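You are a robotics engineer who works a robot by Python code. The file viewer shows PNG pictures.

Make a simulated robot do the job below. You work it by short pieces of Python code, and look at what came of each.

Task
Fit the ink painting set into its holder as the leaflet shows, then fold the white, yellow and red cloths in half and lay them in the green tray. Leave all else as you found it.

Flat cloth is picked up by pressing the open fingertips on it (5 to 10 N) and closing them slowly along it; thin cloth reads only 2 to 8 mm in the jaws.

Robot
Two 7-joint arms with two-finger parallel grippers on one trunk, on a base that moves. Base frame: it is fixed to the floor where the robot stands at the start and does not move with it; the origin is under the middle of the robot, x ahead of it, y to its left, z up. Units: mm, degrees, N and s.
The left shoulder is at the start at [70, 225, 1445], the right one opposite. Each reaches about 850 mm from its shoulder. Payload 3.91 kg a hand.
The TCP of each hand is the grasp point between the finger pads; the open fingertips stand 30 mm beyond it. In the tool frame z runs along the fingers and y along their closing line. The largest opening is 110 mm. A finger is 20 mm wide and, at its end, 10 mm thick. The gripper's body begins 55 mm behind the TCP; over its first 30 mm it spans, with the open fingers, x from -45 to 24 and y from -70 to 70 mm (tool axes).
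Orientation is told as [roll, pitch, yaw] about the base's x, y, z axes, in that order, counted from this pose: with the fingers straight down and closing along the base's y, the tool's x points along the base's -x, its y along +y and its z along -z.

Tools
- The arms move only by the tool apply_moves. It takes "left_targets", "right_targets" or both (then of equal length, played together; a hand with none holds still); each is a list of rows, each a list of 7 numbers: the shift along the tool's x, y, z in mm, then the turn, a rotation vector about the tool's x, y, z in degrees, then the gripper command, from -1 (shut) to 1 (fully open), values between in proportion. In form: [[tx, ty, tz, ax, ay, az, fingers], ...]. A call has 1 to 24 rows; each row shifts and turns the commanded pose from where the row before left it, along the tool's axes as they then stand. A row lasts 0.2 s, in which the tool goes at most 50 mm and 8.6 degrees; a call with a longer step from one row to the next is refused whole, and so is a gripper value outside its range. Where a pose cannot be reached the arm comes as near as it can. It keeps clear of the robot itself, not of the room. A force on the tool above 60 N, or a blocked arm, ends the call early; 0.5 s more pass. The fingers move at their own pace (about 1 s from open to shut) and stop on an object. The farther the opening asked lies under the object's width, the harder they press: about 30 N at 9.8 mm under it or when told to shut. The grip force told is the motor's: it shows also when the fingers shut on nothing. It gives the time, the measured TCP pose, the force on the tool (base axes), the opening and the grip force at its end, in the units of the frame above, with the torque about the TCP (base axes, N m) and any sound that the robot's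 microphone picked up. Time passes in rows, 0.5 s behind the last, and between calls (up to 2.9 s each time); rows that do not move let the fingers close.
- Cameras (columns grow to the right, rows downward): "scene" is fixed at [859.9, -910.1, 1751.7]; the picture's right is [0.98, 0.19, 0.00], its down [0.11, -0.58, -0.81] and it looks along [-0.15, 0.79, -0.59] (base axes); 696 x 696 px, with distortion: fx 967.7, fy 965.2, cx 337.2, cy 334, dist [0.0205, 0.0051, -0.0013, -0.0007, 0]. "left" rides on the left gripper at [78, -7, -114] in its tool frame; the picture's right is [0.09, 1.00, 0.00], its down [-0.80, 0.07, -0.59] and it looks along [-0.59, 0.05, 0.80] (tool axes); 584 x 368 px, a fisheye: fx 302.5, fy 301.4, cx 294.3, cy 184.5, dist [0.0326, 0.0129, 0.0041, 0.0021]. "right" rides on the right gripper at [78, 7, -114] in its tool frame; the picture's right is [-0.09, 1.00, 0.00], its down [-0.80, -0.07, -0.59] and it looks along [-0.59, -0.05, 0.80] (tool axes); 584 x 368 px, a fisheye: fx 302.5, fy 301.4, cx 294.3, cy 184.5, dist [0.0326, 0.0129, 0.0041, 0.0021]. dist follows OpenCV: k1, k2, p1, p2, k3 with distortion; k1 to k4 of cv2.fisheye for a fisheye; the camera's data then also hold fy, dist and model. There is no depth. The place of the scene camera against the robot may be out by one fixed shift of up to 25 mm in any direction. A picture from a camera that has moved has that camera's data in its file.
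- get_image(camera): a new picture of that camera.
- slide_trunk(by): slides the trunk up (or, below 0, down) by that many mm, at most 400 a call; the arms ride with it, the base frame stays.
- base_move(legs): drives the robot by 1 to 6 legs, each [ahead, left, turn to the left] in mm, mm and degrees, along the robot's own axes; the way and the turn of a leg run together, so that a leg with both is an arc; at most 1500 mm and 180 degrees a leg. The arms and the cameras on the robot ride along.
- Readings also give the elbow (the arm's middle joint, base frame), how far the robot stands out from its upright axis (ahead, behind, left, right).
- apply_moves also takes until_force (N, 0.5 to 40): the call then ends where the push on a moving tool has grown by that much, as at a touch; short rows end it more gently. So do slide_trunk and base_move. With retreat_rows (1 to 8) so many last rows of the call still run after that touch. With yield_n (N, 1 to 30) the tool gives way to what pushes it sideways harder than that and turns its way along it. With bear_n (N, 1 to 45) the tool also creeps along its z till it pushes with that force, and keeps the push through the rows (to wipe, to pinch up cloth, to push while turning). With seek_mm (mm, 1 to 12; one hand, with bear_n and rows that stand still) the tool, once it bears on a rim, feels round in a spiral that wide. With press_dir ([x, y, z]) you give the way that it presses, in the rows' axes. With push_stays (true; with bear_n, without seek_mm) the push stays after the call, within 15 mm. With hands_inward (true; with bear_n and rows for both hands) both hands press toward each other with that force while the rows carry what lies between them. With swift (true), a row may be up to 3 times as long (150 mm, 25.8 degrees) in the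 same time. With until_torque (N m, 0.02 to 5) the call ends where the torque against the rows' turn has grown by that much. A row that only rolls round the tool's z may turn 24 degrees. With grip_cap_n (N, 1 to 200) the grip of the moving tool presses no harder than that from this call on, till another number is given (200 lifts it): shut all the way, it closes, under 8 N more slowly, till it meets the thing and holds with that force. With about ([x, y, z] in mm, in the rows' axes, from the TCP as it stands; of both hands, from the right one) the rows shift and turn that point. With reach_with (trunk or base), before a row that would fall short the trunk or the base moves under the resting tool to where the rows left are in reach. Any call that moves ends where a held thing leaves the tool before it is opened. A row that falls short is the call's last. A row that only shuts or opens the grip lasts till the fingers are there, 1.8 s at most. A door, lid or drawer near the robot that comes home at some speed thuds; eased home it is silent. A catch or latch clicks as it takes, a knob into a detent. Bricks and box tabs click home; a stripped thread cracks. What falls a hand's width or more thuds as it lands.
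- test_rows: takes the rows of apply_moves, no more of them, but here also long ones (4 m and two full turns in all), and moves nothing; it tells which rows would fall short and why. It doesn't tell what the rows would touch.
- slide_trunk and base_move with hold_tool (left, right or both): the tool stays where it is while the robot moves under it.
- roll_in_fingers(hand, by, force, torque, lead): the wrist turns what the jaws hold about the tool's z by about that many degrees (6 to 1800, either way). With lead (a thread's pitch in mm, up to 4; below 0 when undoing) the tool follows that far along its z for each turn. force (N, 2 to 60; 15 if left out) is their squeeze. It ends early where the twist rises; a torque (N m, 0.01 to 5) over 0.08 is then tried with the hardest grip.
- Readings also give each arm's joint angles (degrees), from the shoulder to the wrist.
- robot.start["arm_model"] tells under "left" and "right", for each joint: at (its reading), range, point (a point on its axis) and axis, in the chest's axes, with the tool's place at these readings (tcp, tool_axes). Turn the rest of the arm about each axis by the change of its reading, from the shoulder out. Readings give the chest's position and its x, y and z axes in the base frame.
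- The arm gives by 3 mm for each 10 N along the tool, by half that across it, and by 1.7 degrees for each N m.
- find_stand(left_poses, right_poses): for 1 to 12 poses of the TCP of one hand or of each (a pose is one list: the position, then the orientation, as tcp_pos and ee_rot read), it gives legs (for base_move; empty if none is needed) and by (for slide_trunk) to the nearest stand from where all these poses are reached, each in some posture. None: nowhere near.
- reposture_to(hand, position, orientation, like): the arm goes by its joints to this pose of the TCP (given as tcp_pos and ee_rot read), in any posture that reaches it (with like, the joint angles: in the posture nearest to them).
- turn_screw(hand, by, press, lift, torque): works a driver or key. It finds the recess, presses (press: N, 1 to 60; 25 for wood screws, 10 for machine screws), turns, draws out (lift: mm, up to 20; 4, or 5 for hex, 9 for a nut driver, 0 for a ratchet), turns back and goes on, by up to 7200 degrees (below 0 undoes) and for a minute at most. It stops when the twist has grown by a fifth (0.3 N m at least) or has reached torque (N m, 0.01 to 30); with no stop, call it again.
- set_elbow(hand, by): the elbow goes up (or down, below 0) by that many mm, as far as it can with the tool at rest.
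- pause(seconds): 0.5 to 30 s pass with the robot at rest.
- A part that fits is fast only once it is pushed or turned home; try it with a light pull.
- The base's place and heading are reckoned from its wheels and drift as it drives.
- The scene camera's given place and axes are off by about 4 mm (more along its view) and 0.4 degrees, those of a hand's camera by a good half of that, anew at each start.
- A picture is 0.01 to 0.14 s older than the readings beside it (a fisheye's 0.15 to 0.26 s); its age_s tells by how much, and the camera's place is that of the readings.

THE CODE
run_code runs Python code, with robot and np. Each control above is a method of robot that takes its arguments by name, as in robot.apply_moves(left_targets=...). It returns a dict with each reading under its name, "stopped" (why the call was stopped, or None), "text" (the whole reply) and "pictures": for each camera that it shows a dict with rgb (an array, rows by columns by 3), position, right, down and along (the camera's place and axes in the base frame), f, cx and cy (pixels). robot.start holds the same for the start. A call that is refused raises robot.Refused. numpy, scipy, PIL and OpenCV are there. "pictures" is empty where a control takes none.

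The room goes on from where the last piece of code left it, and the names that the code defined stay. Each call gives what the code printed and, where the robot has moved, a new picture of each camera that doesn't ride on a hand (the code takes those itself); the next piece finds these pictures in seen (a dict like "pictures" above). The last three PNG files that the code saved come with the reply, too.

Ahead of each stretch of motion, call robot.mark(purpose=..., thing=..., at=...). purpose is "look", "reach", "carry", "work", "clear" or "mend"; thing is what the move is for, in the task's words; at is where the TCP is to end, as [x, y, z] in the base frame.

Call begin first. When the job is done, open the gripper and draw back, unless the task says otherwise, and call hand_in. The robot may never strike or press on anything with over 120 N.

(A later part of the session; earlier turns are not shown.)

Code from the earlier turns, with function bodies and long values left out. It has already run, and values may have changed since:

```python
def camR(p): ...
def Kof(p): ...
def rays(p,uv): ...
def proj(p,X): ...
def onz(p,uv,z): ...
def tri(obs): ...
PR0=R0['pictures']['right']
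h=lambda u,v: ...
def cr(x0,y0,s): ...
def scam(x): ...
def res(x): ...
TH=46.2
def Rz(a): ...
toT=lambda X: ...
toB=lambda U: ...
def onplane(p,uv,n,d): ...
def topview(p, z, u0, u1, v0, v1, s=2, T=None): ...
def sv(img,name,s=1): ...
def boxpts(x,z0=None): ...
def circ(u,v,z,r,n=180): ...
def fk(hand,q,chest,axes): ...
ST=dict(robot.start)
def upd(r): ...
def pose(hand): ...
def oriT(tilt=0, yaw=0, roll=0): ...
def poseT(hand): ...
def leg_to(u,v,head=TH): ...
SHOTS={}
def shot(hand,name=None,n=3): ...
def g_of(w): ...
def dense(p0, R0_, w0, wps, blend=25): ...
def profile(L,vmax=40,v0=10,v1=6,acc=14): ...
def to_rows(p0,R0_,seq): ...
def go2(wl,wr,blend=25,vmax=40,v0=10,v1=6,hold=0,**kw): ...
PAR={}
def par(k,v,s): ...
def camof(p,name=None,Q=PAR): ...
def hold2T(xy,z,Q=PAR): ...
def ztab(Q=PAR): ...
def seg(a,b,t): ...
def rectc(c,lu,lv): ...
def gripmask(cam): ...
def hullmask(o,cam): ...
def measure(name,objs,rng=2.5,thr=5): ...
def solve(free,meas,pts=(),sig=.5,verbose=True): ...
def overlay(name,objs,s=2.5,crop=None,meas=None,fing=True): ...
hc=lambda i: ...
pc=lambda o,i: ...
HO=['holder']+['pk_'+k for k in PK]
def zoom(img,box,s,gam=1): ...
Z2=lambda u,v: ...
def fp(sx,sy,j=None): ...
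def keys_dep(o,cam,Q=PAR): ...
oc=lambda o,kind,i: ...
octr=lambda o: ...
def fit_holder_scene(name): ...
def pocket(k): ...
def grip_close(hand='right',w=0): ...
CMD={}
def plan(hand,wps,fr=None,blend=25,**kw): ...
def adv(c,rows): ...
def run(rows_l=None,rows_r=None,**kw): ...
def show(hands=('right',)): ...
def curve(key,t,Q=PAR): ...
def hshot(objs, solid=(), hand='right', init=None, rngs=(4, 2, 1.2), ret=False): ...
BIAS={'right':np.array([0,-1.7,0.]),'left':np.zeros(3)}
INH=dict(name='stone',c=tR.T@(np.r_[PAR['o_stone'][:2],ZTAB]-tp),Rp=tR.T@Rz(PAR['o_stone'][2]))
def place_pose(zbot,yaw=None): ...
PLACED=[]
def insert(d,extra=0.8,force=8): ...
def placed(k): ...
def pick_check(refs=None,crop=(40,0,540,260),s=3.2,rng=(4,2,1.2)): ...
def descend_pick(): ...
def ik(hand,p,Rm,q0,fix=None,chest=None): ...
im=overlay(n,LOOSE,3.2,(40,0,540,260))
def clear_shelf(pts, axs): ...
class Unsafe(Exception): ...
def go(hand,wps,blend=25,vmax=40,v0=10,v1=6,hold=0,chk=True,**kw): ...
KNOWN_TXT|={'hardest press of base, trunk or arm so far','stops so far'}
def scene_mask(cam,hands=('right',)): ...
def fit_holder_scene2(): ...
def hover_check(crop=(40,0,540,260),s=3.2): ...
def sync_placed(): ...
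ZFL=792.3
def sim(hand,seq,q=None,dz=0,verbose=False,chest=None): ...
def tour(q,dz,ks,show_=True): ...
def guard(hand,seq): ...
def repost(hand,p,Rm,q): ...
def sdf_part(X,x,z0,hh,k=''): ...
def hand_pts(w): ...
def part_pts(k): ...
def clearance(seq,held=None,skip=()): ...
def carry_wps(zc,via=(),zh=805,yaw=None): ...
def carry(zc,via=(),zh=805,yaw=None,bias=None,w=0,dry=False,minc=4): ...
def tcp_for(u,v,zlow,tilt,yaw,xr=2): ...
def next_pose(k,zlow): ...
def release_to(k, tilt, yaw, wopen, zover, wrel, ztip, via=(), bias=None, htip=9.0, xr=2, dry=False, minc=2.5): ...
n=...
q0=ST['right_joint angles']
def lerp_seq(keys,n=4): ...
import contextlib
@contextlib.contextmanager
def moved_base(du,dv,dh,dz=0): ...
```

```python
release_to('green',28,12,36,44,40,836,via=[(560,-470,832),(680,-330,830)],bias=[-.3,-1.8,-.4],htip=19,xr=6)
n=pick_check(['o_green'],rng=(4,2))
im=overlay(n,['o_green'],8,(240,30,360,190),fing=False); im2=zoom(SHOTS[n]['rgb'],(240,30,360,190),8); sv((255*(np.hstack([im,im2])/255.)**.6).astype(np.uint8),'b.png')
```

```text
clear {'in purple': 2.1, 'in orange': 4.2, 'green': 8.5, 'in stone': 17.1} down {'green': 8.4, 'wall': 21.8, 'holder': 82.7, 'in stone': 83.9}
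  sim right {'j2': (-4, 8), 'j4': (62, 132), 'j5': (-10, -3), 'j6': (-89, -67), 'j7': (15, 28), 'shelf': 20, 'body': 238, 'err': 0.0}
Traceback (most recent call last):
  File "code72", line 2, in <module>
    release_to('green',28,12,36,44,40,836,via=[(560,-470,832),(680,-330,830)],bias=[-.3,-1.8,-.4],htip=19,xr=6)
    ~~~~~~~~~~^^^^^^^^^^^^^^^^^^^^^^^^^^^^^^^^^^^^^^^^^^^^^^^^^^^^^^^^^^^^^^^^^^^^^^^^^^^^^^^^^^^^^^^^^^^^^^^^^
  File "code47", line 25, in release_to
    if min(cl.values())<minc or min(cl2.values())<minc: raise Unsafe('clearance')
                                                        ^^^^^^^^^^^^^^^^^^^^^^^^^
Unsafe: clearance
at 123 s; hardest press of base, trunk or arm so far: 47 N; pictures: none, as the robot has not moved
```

```python
release_to('green',28,12,36,44,41,830,via=[(560,-470,830),(680,-330,830)],bias=[-.3,-1.8,-.4],htip=19,xr=6,minc=2)
n=pick_check(['o_green'],rng=(4,2))
im=overlay(n,['o_green'],8,(240,30,360,190),fing=False); im2=zoom(SHOTS[n]['rgb'],(240,30,360,190),8); sv((255*(np.hstack([im,im2])/255.)**.6).astype(np.uint8),'b.png')
```

```text
clear {'in purple': 2.6, 'in orange': 4.1, 'green': 8.5, 'in stone': 15.6} down {'green': 8.4, 'wall': 21.8, 'holder': 82.7, 'in stone': 83.9}
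  sim right {'j2': (-4, 8), 'j4': (62, 131), 'j5': (-10, -3), 'j6': (-88, -67), 'j7': (15, 28), 'shelf': 20, 'body': 240, 'err': 0.0}
right T [ 734.1 -312.4  854.7] rpy [  0.  -27.8  11.9] | -cmd [ 0.8 -0.2 -1.3] [-0.   0.2 -0.1] F [0.2 1.5 0.5] w 37.5 g 0.0 
   q [33.9, -3.6, -21.6, 67.0, -12.0, -72.0, 23.7] elbow [ 319.6 -480.6  985. ] j5 [ 583.4 -373.5 1013.8] j6 [ 644.6 -331.3 1023.9] t 127.7
{'r37': (40, 0.29)}
r37 true-cmd [-0.77, -3.93, -1.08] [0.03, 0.06, -0.03]
{'r37': (40, 0.22)}
green [741.63, -312.15, 12.7, 19.19, 19.33, 42.98] changed [0.03, 0.09, 0.7, -0.01, 0.13, -0.02]
at 128 s; hardest press of base, trunk or arm so far: 47 N; pictures: scene, a.png, b.png
```

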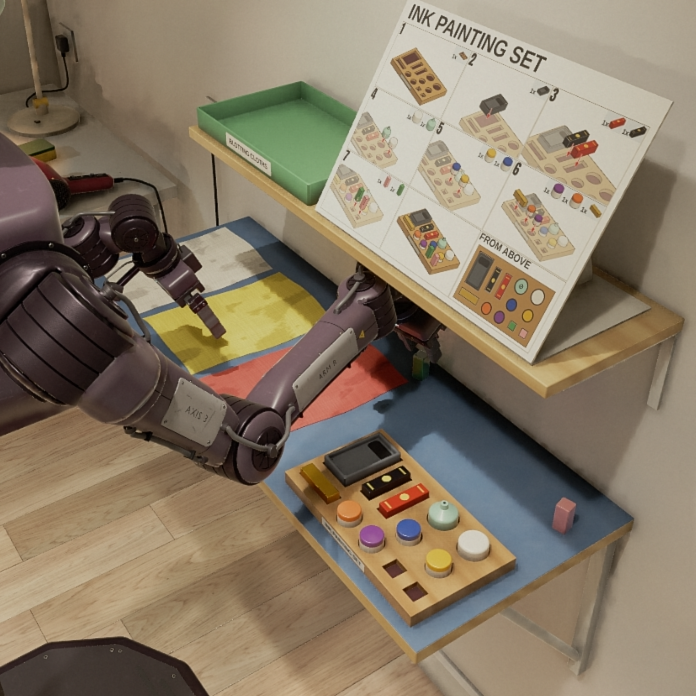

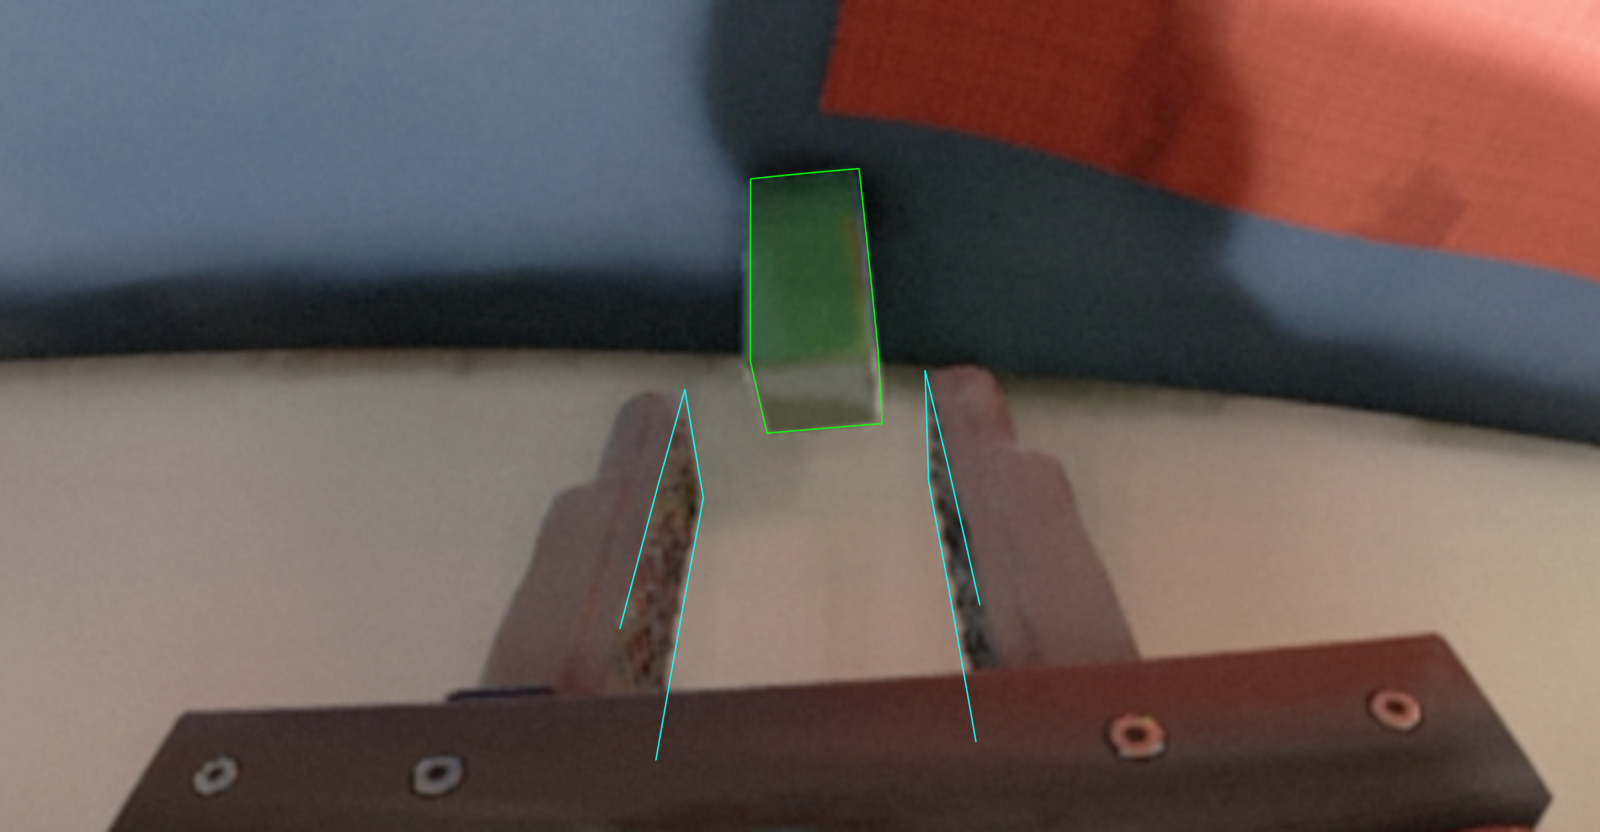

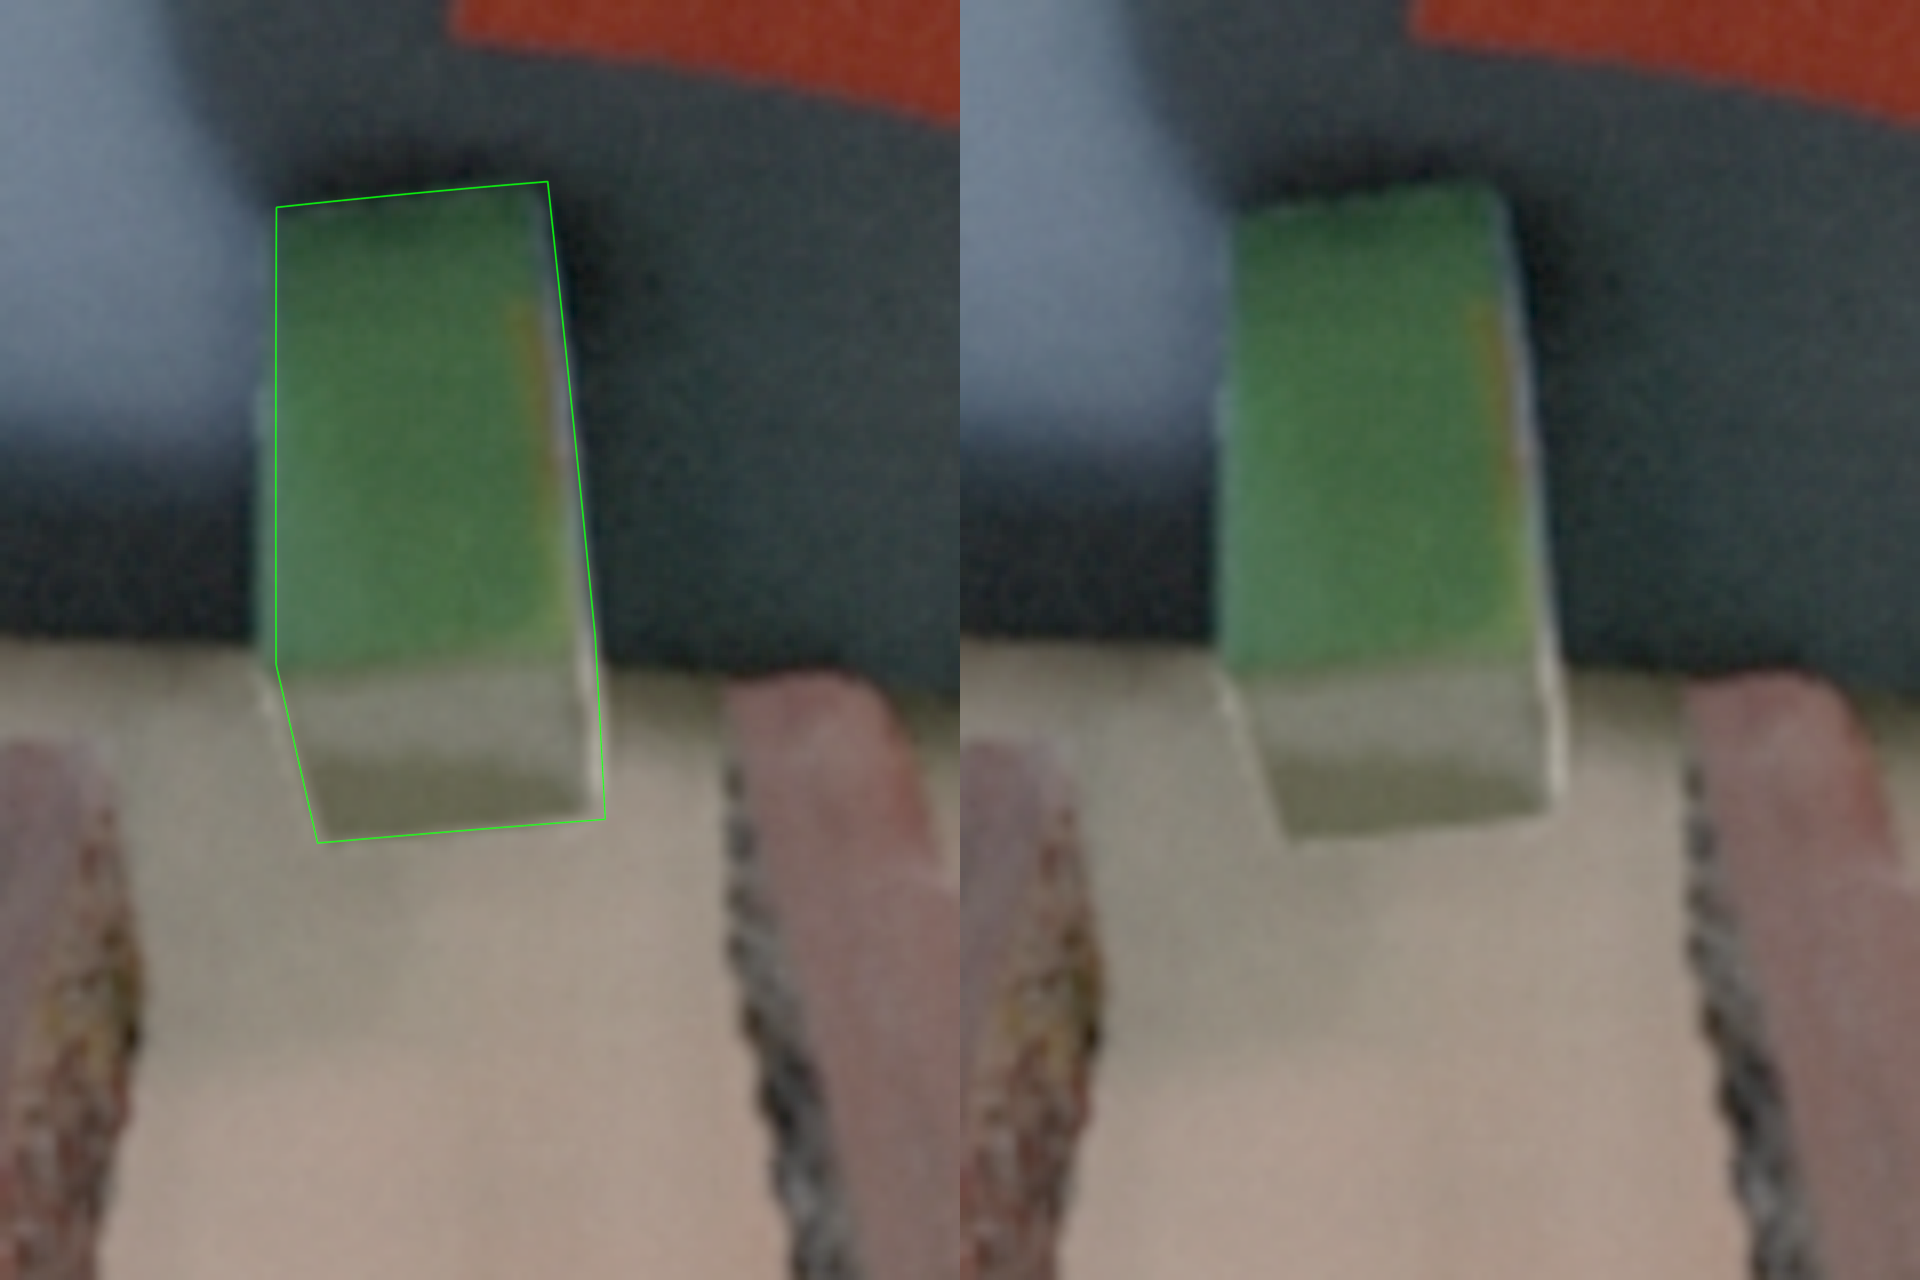

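```python
BIAS['right'][1]=-3.55
assert descend_pick()
p0,R_=CMD['right']; Rm=oriT(28,8.5)
pm=np.r_[590,-360,830]-Rm@INH['c']
wps=[(p0+[0,0,18],None,None,10),(p0+[-75,-20,25],None,None,30),(pm,Rm,None)]
rows,seq,L=plan('right',wps,vmax=32,v0=9); print(clearance(seq,'green')); guard('right',seq)
grip_close(); print(ST['right_gripper_width'])
robot.mark(purpose='carry',thing='green seal into its pocket in the holder',at=toB(place_pose(ZFL)[0]).tolist())
go('right',wps,vmax=32,v0=9,chk=False); show()
def base_to(u,v,head):
    x0,y0,a0=ST['robot x, y, heading']; leg=leg_to(u,v,TH+head); r=upd(robot.base_move(legs=[leg]))
    print(leg,[l for l in r['text'].split('\n') if l.split(':')[0] not in KNOWN_TXT])
    x1,y1,a1=ST['robot x, y, heading']; Rd=Rz(a1-a0); b0=toT([x0,y0,0]); b1=toT([x1,y1,0])
    for hd in CMD: CMD[hd]=(b1+Rd@(CMD[hd][0]-b0),Rd@CMD[hd][1])
    print('base',b1,a1-TH); show(('left','right'))
    if r['stopped']: raise Unsafe(r['stopped'])
base_to(43,-392,-9)
```

```text
correction [0.55, 1.72, -24.31]
right T [ 734.6 -310.8  830.3] rpy [  0.  -27.8  12.5] | -cmd [ 0.8 -0.3 -1.4] [-0.   0.2 -0.2] F [-1.1 -0.5  0.8] w 37.5 g 0.1 
   q [33.8, -3.5, -22.7, 63.5, -11.2, -68.2, 23.3] elbow [ 318.8 -481.3  985. ] j5 [ 583.5 -371.6  994.9] j6 [ 645.5 -329.7 1000.2] t 129.6
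{'wall': 23.2, 'holder': 35.6, 'in stone': 39.3, 'in gold': 100.7}
  sim right {'j2': (-3, 5), 'j4': (64, 109), 'j5': (-13, -11), 'j6': (-86, -69), 'j7': (23, 28), 'shelf': 22, 'body': 268, 'err': 0.0}
19.2
right T [ 581.8 -362.1  880.3] rpy [ -0.1 -27.9   8.3] | -cmd [ 0.6 -0.8  0.1] [-0.1  0.1 -0.2] F [ 0.   0.3 -1.3] w 19.2 g 30.4 
   q [6.9, 6.2, -22.0, 109.4, -11.8, -86.3, 27.9] elbow [ 192.5 -533.1  928. ] j5 [ 436.2 -418.5 1022.4] j6 [ 491.1 -374.9 1049.2] t 132.9
[-12.655555006802482, -106.36299258601956, -10.0] []
base [  42.8 -396.3    0. ] -9.200000000000003
left T [ 479.7 -249.4  890.8] rpy [ -0.1 -25.  -10.2] | -cmd [-0.4  5.3 -0.2] [-0.  -0.1  0. ] F [-1.1  1.4  1.3] w 110.1 g 0.0 
   q [-17.4, -7.1, 6.6, 133.0, -30.9, -90.2, 20.3] elbow [  73.6 -202.4  932. ] j5 [ 340.2 -197.8 1033.9] j6 [ 398.2 -234.7 1064. ] t 134.6
right T [ 539.5 -557.4  879.7] rpy [  0.  -28.   -1.8] | -cmd [-0.2  3.9 -0.5] [-0.   0.  -0.1] F [ 0.5  0.1 -0.2] w 19.2 g 30.3 
   q [6.7, 6.3, -21.9, 109.5, -11.8, -86.2, 27.9] elbow [ 125.6 -656.8  928. ] j5 [ 385.8 -587.7 1021.6] j6 [ 447.6 -554.6 1048.4] t 134.6
at 135 s; hardest press of base, trunk or arm so far: 47 N; pictures: scene
```

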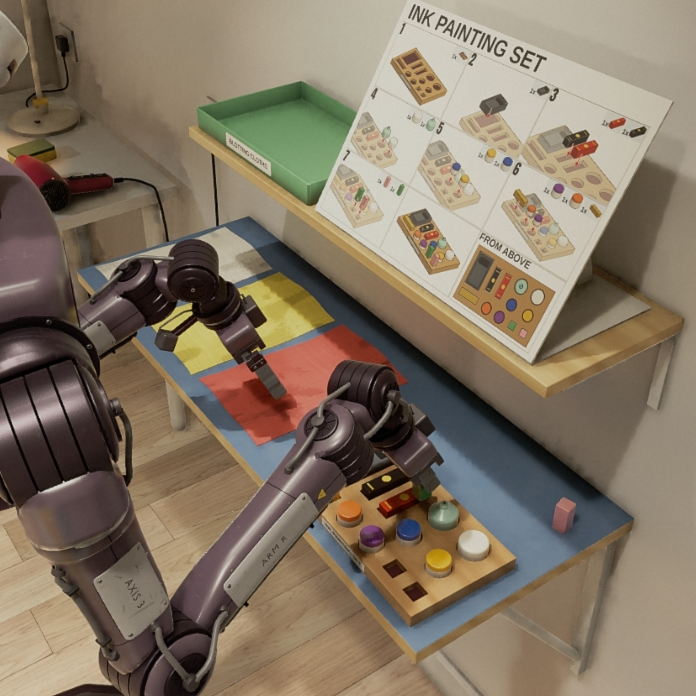

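```python
for hd in CMD: CMD[hd]=(poseT(hd)[0]-[0.3,-.3,-.2],CMD[hd][1])
BIAS['right']=np.array([0,0,-.3])
fit_holder_scene2(); sync_placed()
par('o_h_green',PAR['o_green'],1); cp,cR=CMD['right']; c=cp+cR@INH['c']; PAR['o_h_green'][:3]=[c[0],c[1],-1.5]; PAR['hz'][0]=c[2]
n,tp,tR=hshot(['holder','pk_green','pk_pink'],['o_h_green']+['in_'+q for q in PLACED],rngs=(8,4,2))
sv(overlay(n,HO+['o_h_green']),'a.png')
```

```text
{'sx': (174, 0.14)}
holder [515.81, -541.1, -1.59, 800.0] moved [0.16, 0.01, -0.08, -0.0]
{'r38': (44, 0.08)}
r38 true-cmd [0.29, 3.4, -1.1] [-0.07, -0.07, 0.23]
at 135 s; hardest press of base, trunk or arm so far: 47 N; pictures: a.png
```

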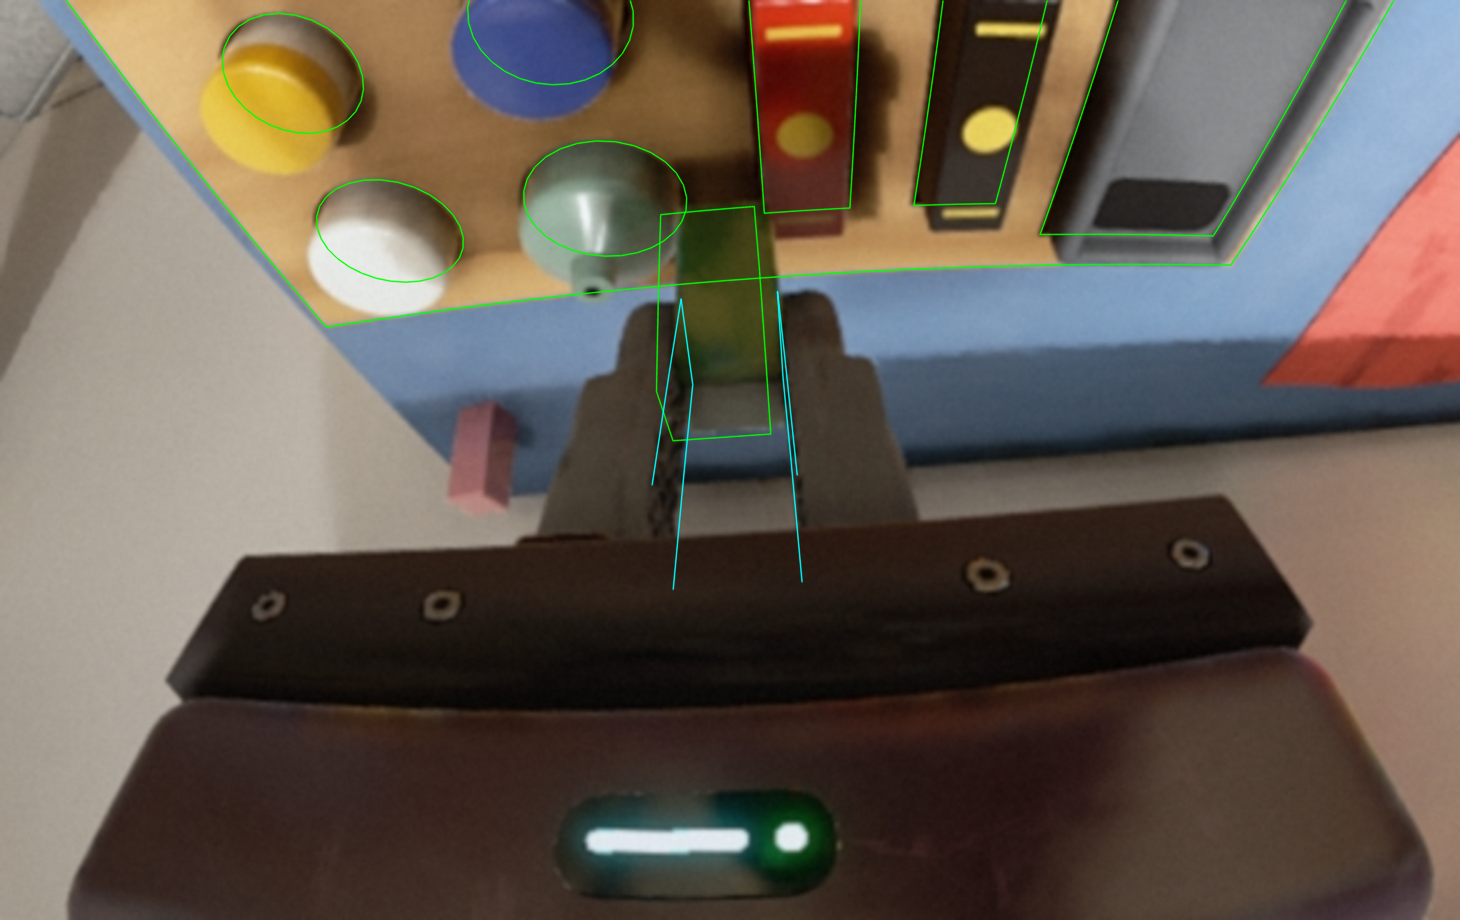

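```python
PAR['holder'][:3]=[515.66,-541.1,-1.5]; sync_placed()
BIAS['right']=np.array([.5,3.,-.8])
cp,cR=CMD['right']; ph,Rh=place_pose(806)
wps=[(cp+[-40,-8,1],None,None,25),(np.r_[ph[:2],cp[2]],Rh,None,10),(ph,Rh,None)]
rows,seq,L=plan('right',wps,vmax=30,v0=9,v1=5); cl=clearance(seq,'green'); print(cl); assert min(cl.values())>4
go('right',wps,vmax=30,v0=9,v1=5,hold=2); show()
d1,d2,n=hover_check()
```

```text
{'holder': 6.5, 'in drop': 13.6, 'in blue': 14.1, 'in purple': 14.7}
  sim right {'j2': (3, 8), 'j4': (110, 126), 'j5': (-16, -11), 'j6': (-86, -80), 'j7': (17, 27), 'shelf': 84, 'body': 243, 'err': 0.0}
right T [ 448.7 -618.7  856.8] rpy [ -0.1 -28.   -1.7] | -cmd [ 0.1  0.8 -0.2] [-0.1 -0.  -0.2] F [-0.6  0.1 -0.2] w 19.2 g 29.7 
   q [-15.3, 6.7, -8.3, 125.1, -14.8, -80.6, 18.7] elbow [  13.4 -645.3  930. ] j5 [ 288.4 -637.  1003.3] j6 [ 356.7 -615.2 1025.4] t 136.6
{'sx': (165, 0.12)}
holder [515.68, -541.08, -1.5, 800.0] moved [0.02, 0.02, -0.0, -0.0]
{'r39': (143, 0.18)}
r39 true-cmd [0.53, 2.74, -1.64] [-0.31, -0.05, -0.16]
by grip: part-pocket [0.06, -0.57] bottom over rim 5.17 yaw -0.16
{'r39': (20, 0.17)}
by edges: part-pocket [-0.71, -0.52] bottom over rim 4.79 [-1.7 19.2 19.3 43. ]
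at 137 s; hardest press of base, trunk or arm so far: 47 N; pictures: scene, a.png, b.png
```

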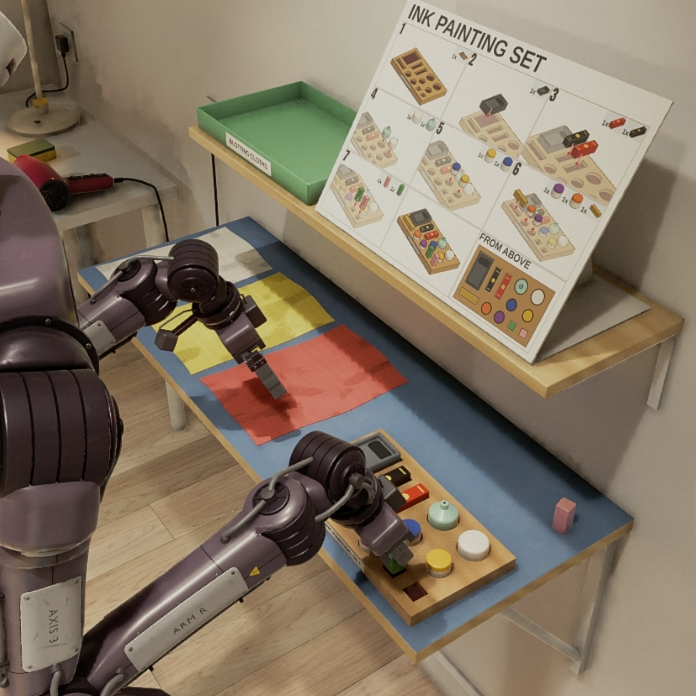

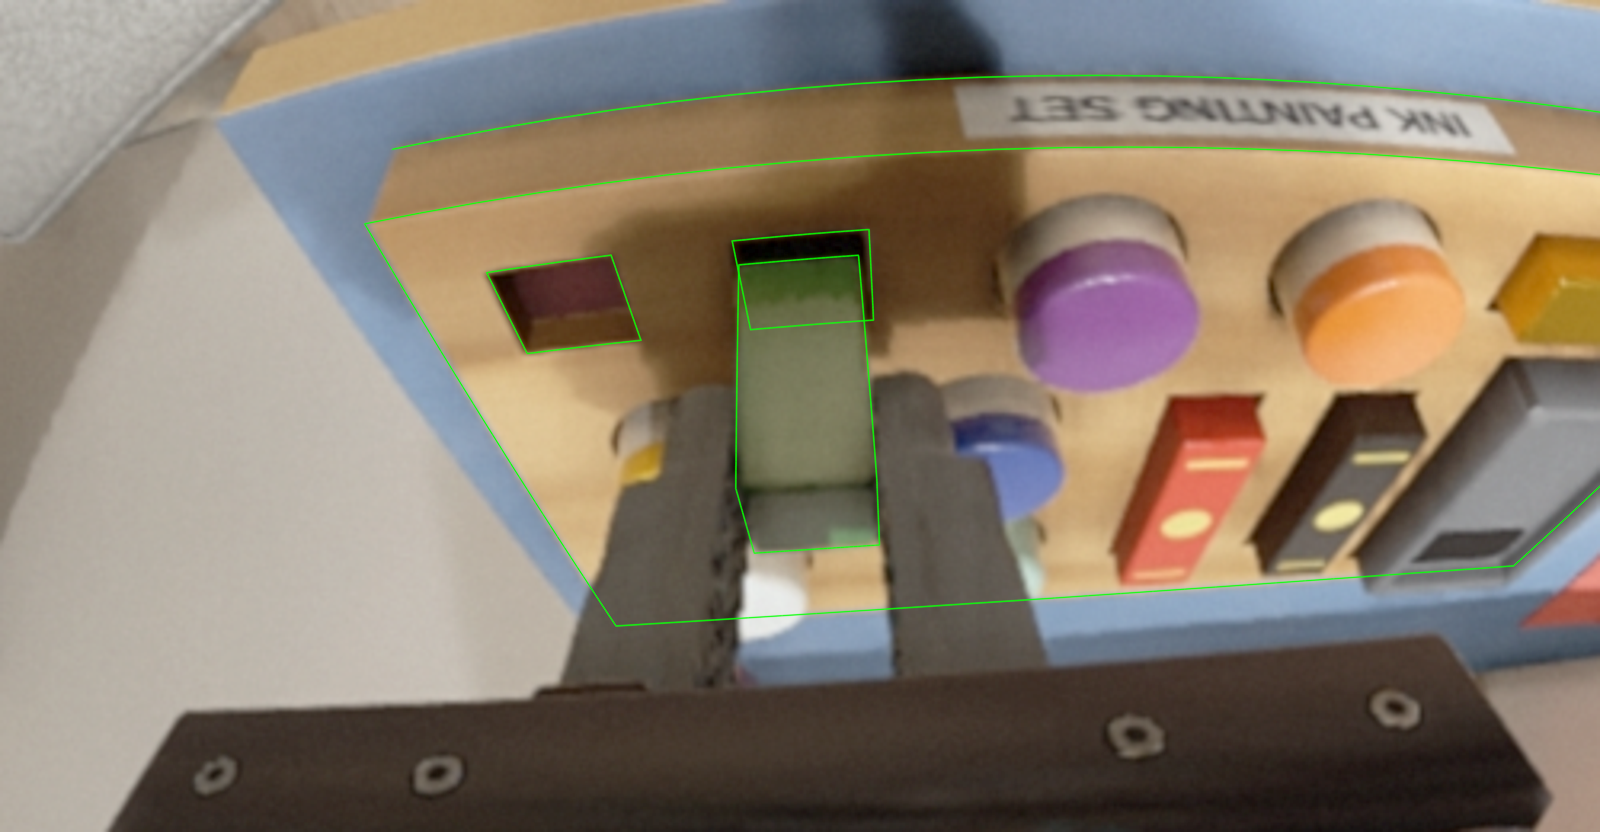

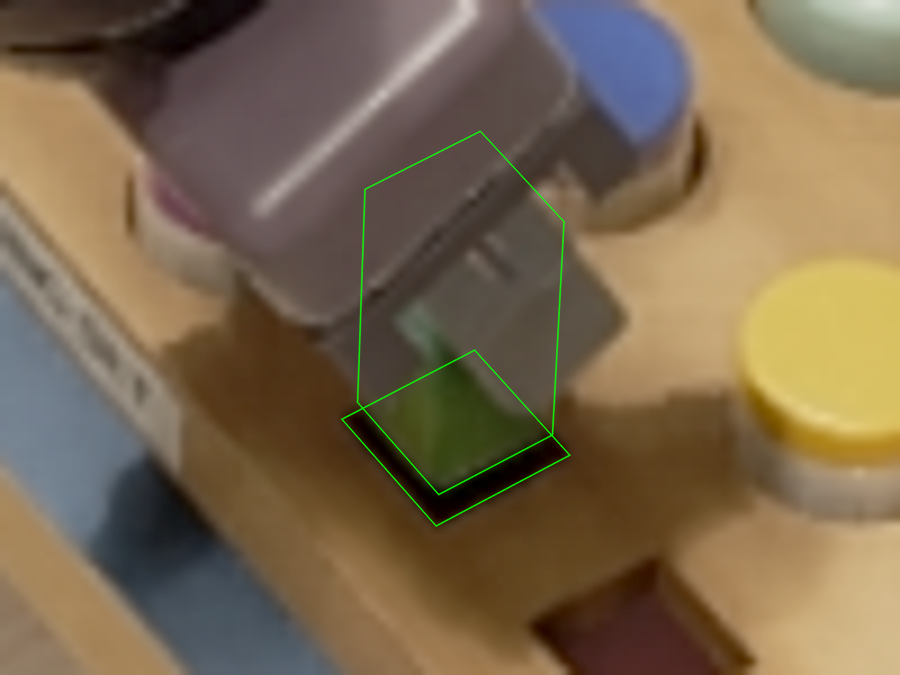

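```python
left=insert((d1+d2)/2+[-.2,0],extra=0.3)
assert left<2.5
for tl in (24,28):
    try: release_to('pink',tl,13.8,36,44,30,848,via=[(545,-650,844),(630,-680,830)],bias=[-1,2.5,-1.2],htip=19,xr=6,dry=True)
    except Unsafe as e: print('unsafe')
    q=sim('right',lerp_seq([(458,-617,845,28,-1.5),(694,-673,830,tl,14),(694,-673,800,tl,14)]))[1]; pk=pocket('pink')
    print(sim('right',lerp_seq([(694,-673,800,tl,14),(694,-673,825,tl,14),(610,-675,845,tl,3),(pk[0],pk[1],845,tl,-1.5),(pk[0],pk[1],812,tl,-1.5)]),q=q)[0])
```

```text
right T [ 448.8 -617.9  843.7] rpy [ -0.1 -28.   -1.8] | -cmd [ 0.1  1.1 -0.1] [-0.1 -0.  -0.3] F [0.2 0.8 0. ] w 19.2 g 29.8 
   q [-15.6, 8.5, -9.4, 123.5, -13.9, -78.3, 19.8] elbow [  11.  -654.4  931. ] j5 [ 288.1 -637.3  993.4] j6 [ 357.  -614.5 1012.5] t 137.8
bottom over pocket floor -0.43
  clear {'in green': 5.1, 'pink': 8.3, 'in purple': 9.2, 'in yellow': 17.9} down {'pink': 8.4, 'in white': 67.9, 'wall': 68.1, 'holder': 74.3}
  sim right {'j2': (-6, 6), 'j4': (61, 126), 'j5': (-22, -15), 'j6': (-86, -73), 'j7': (-6, 18), 'shelf': 23, 'body': 199, 'err': 0.0}
{'j2': (-7, -2), 'j4': (64, 125), 'j5': (-23, -20), 'j6': (-90, -74), 'j7': (-4, 8), 'shelf': 19, 'body': 188, 'err': 0.0}
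  clear {'in green': 5.1, 'pink': 8.3, 'in purple': 9.2, 'in yellow': 17.9} down {'pink': 8.4, 'in white': 59.3, 'wall': 68.6, 'holder': 69.3}
  sim right {'j2': (-6, 6), 'j4': (65, 126), 'j5': (-23, -15), 'j6': (-85, -70), 'j7': (-6, 18), 'shelf': 28, 'body': 199, 'err': 0.0}
{'j2': (-6, -2), 'j4': (67, 126), 'j5': (-24, -20), 'j6': (-85, -71), 'j7': (-5, 9), 'shelf': 26, 'body': 192, 'err': 0.0}
at 138 s; hardest press of base, trunk or arm so far: 47 N; pictures: scene
```

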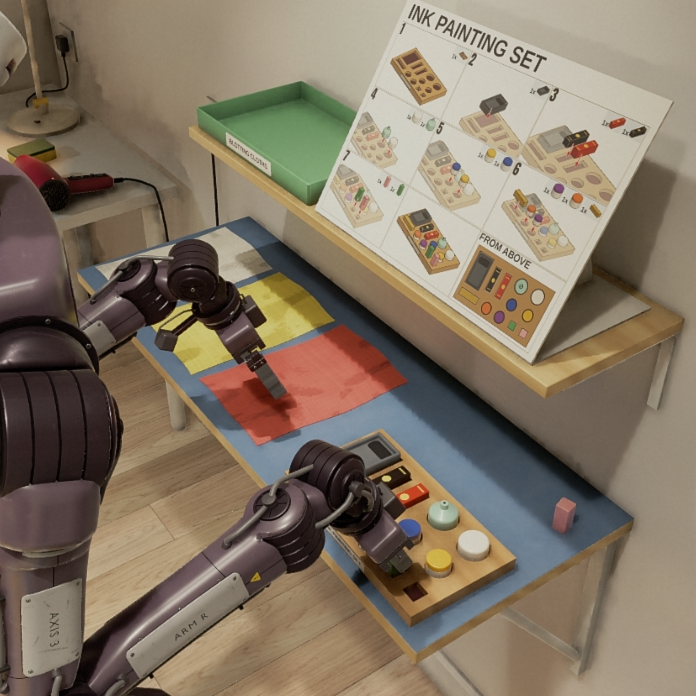

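```python
release_to('pink',28,13.8,36,44,30,848,via=[(600,-668,836)],bias=[-1,2.5,-1.2],htip=19,xr=6)
n=pick_check(['o_pink','holder'],rng=(5,2.5,1.5))
```

```text
clear {'in green': 5.1, 'pink': 8.3, 'in purple': 9.2, 'in yellow': 17.9} down {'pink': 8.4, 'in white': 59.3, 'wall': 68.6, 'holder': 69.3}
  sim right {'j2': (-6, 6), 'j4': (65, 126), 'j5': (-23, -15), 'j6': (-84, -70), 'j7': (-6, 18), 'shelf': 23, 'body': 202, 'err': 0.0}
right T [ 686.7 -677.9  856.9] rpy [ -0.1 -28.   13.6] | -cmd [0.3 0.  0.1] [-0.1 -0.  -0.2] F [-0.6  0.2  0.5] w 34.2 g 0.1 
   q [31.2, -3.9, 8.2, 70.2, -22.4, -74.7, -6.5] elbow [ 249.8 -633.3  977. ] j5 [ 524.5 -707.1 1009.6] j6 [ 597.1 -697.9 1026.2] t 141.3
{'r40': (40, 0.4)}
r40 true-cmd [0.36, 2.51, -2.2] [0.03, 0.02, 0.01]
{'r40': (40, 0.2)}
pink [694.02, -673.44, 13.53, 19.18, 19.47, 43.0] changed [0.04, -0.08, -0.22, -0.02, 0.27, 0.0]
at 141 s; hardest press of base, trunk or arm so far: 47 N; pictures: scene, a.png
```

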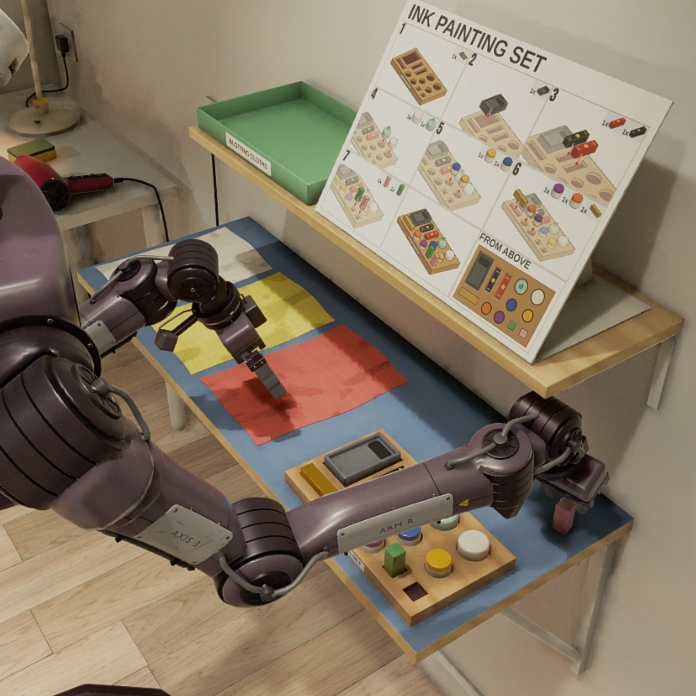

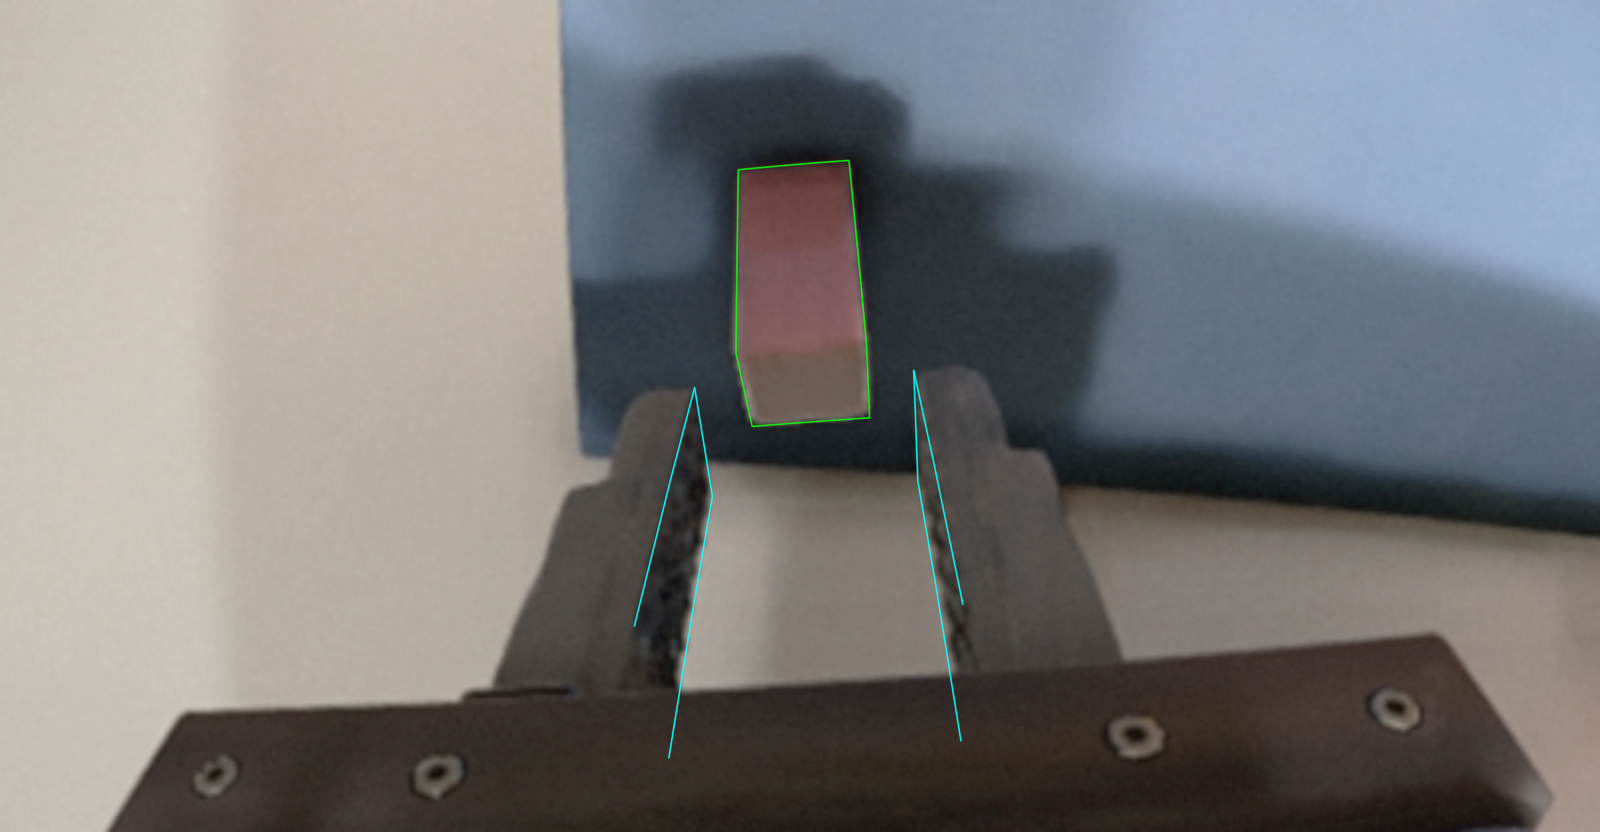

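```python
assert descend_pick()
wps=carry_wps(803,via=[(650,-674,816),(598,-672,826)],zh=806)
Rh=wps[-1][1]; wps[1]=(wps[1][0],oriT(28,2),None,20); wps[2]=(wps[2][0],oriT(28,-3),None,20)
rows,seq,L=plan('right',wps,vmax=32,v0=9,v1=5); print(clearance(seq,'pink')); print(sim('right',seq,verbose=True)[0])
```

```text
correction [-1.32, -0.06, -24.0]
right T [ 685.6 -677.5  832.8] rpy [ -0.1 -28.   13.7] | -cmd [ 0.5  0.5 -0. ] [-0.1 -0.   0.1] F [1.4 0.1 0.7] w 34.2 g 0.0 
   q [30.3, -3.0, 7.2, 67.6, -21.6, -71.1, -6.8] elbow [ 245.5 -637.4  974. ] j5 [ 522.6 -707.1  990.4] j6 [ 596.1 -697.9 1002.3] t 142.7
{'holder': 6.5, 'in green': 8.2, 'in yellow': 10.4, 'in white': 12.9}
[ 685.1 -678.   841. ] [ 31.   -3.2   7.5  67.7 -21.7 -72.1  -6.7] 48 0.0 elbow [ 249.1 -636.9  975.8]
[ 680.4 -678.   856.4] [ 30.3  -3.8   7.7  71.3 -21.7 -74.8  -5.6] 33 0.0 elbow [ 246.4 -633.4  973.8]
[ 660.5 -677.9  862.6] [ 25.7  -3.5   5.4  78.8 -18.5 -77.1  -1.7] 28 0.0 elbow [ 226.2 -630.5  961.2]
[ 638.7 -677.5  868.5] [ 21.2  -2.6   2.6  85.9 -15.1 -79.2   2.3] 25 0.0 elbow [ 205.1 -631.   950.3]
[ 611.6 -676.3  874. ] [ 16.3  -2.2   1.5  93.4 -13.8 -81.6   4.4] 30 0.0 elbow [ 181.4 -629.   940.4]
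[ 583.1 -674.4  877.9] [ 11.2  -1.7   0.6 100.4 -12.8 -83.6   6.2] 49 0.0 elbow [ 156.  -627.4  932.3]
[ 554.3 -671.8  878.4] [  6.   -2.5   1.5 106.7 -13.7 -84.7   5.7] 73 0.0 elbow [ 130.4 -619.4  926.6]
[ 525.4 -669.1  878.4] [  0.7  -3.4   2.3 112.6 -14.6 -85.3   5. ] 101 0.0 elbow [ 103.9 -610.6  923.4]
[ 496.6 -666.4  878.4] [ -4.7  -4.5   3.1 118.2 -15.5 -85.5   4.2] 129 0.0 elbow [  76.9 -600.8  922.9]
[ 467.8 -663.7  878.4] [-10.3  -5.8   3.9 123.5 -16.4 -85.2   3.2] 157 0.0 elbow [  49.2 -589.9  925.3]
[ 448.8 -661.9  875.2] [-14.3  -6.5   4.4 126.5 -17.  -84.2   2.6] 176 0.0 elbow [  29.3 -583.   928.8]
[ 447.7 -661.8  862.9] [-15.4  -5.6   4.2 125.3 -16.9 -81.9   3.2] 180 0.0 elbow [  23.  -586.9  929.4]
[ 447.7 -661.8  858.4] [-15.6  -5.2   4.  124.8 -16.8 -81.1   3.4] 181 0.0 elbow [  21.2 -588.6  929.5]
{'j2': (-6, -1), 'j4': (67, 126), 'j5': (-21, -12), 'j6': (-85, -72), 'j7': (-6, 6), 'shelf': 25, 'body': 193, 'err': 0.0}
at 143 s; hardest press of base, trunk or arm so far: 47 N; pictures: scene
```

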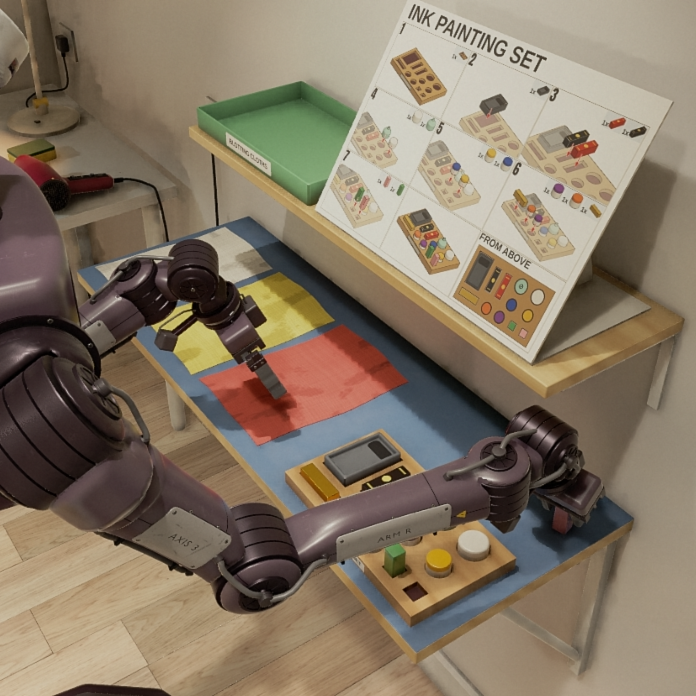

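```python
grip_close(); print(ST['right_gripper_width'])
BIAS['right']=np.array([.5,2.9,-1.6])
wps=carry_wps(803,via=[(650,-674,816),(598,-672,827)],zh=806)
wps[1]=(wps[1][0],oriT(28,2),None,20); wps[2]=(wps[2][0],oriT(28,-3),None,20)
robot.mark(purpose='carry',thing='pink seal into its pocket in the holder',at=toB(place_pose(ZFL)[0]).tolist())
go('right',wps,vmax=32,v0=9,v1=5,hold=2,chk=False); show()
d1,d2,n=hover_check()
```

```text
18.9
right T [ 447.7 -661.6  857.9] rpy [  0.2 -27.8  -1.8] | -cmd [0.2 0.6 0.1] [ 0.2  0.2 -0.2] F [ 1.   1.3 -1.1] w 18.9 g 30.4 
   q [-15.8, -5.3, 3.9, 124.9, -16.1, -81.2, 3.0] elbow [  20.2 -587.5  930. ] j5 [ 285.7 -660.8 1002.2] j6 [ 356.5 -659.1 1026.8] t 147.0
{'sx': (122, 0.08)}
holder [515.62, -541.03, -1.48, 800.0] moved [-0.06, 0.05, 0.03, -0.0]
{'r41': (102, 0.12)}
r41 true-cmd [0.71, 2.32, -2.1] [-0.09, -0.07, -0.17]
by grip: part-pocket [0.28, -0.7] bottom over rim 5.52 yaw -0.2
{'r41': (20, 0.19)}
by edges: part-pocket [0.8, -0.78] bottom over rim 5.01 [-1.6 19.2 19.4 43. ]
at 147 s; hardest press of base, trunk or arm so far: 47 N; pictures: scene, a.png, b.png
```

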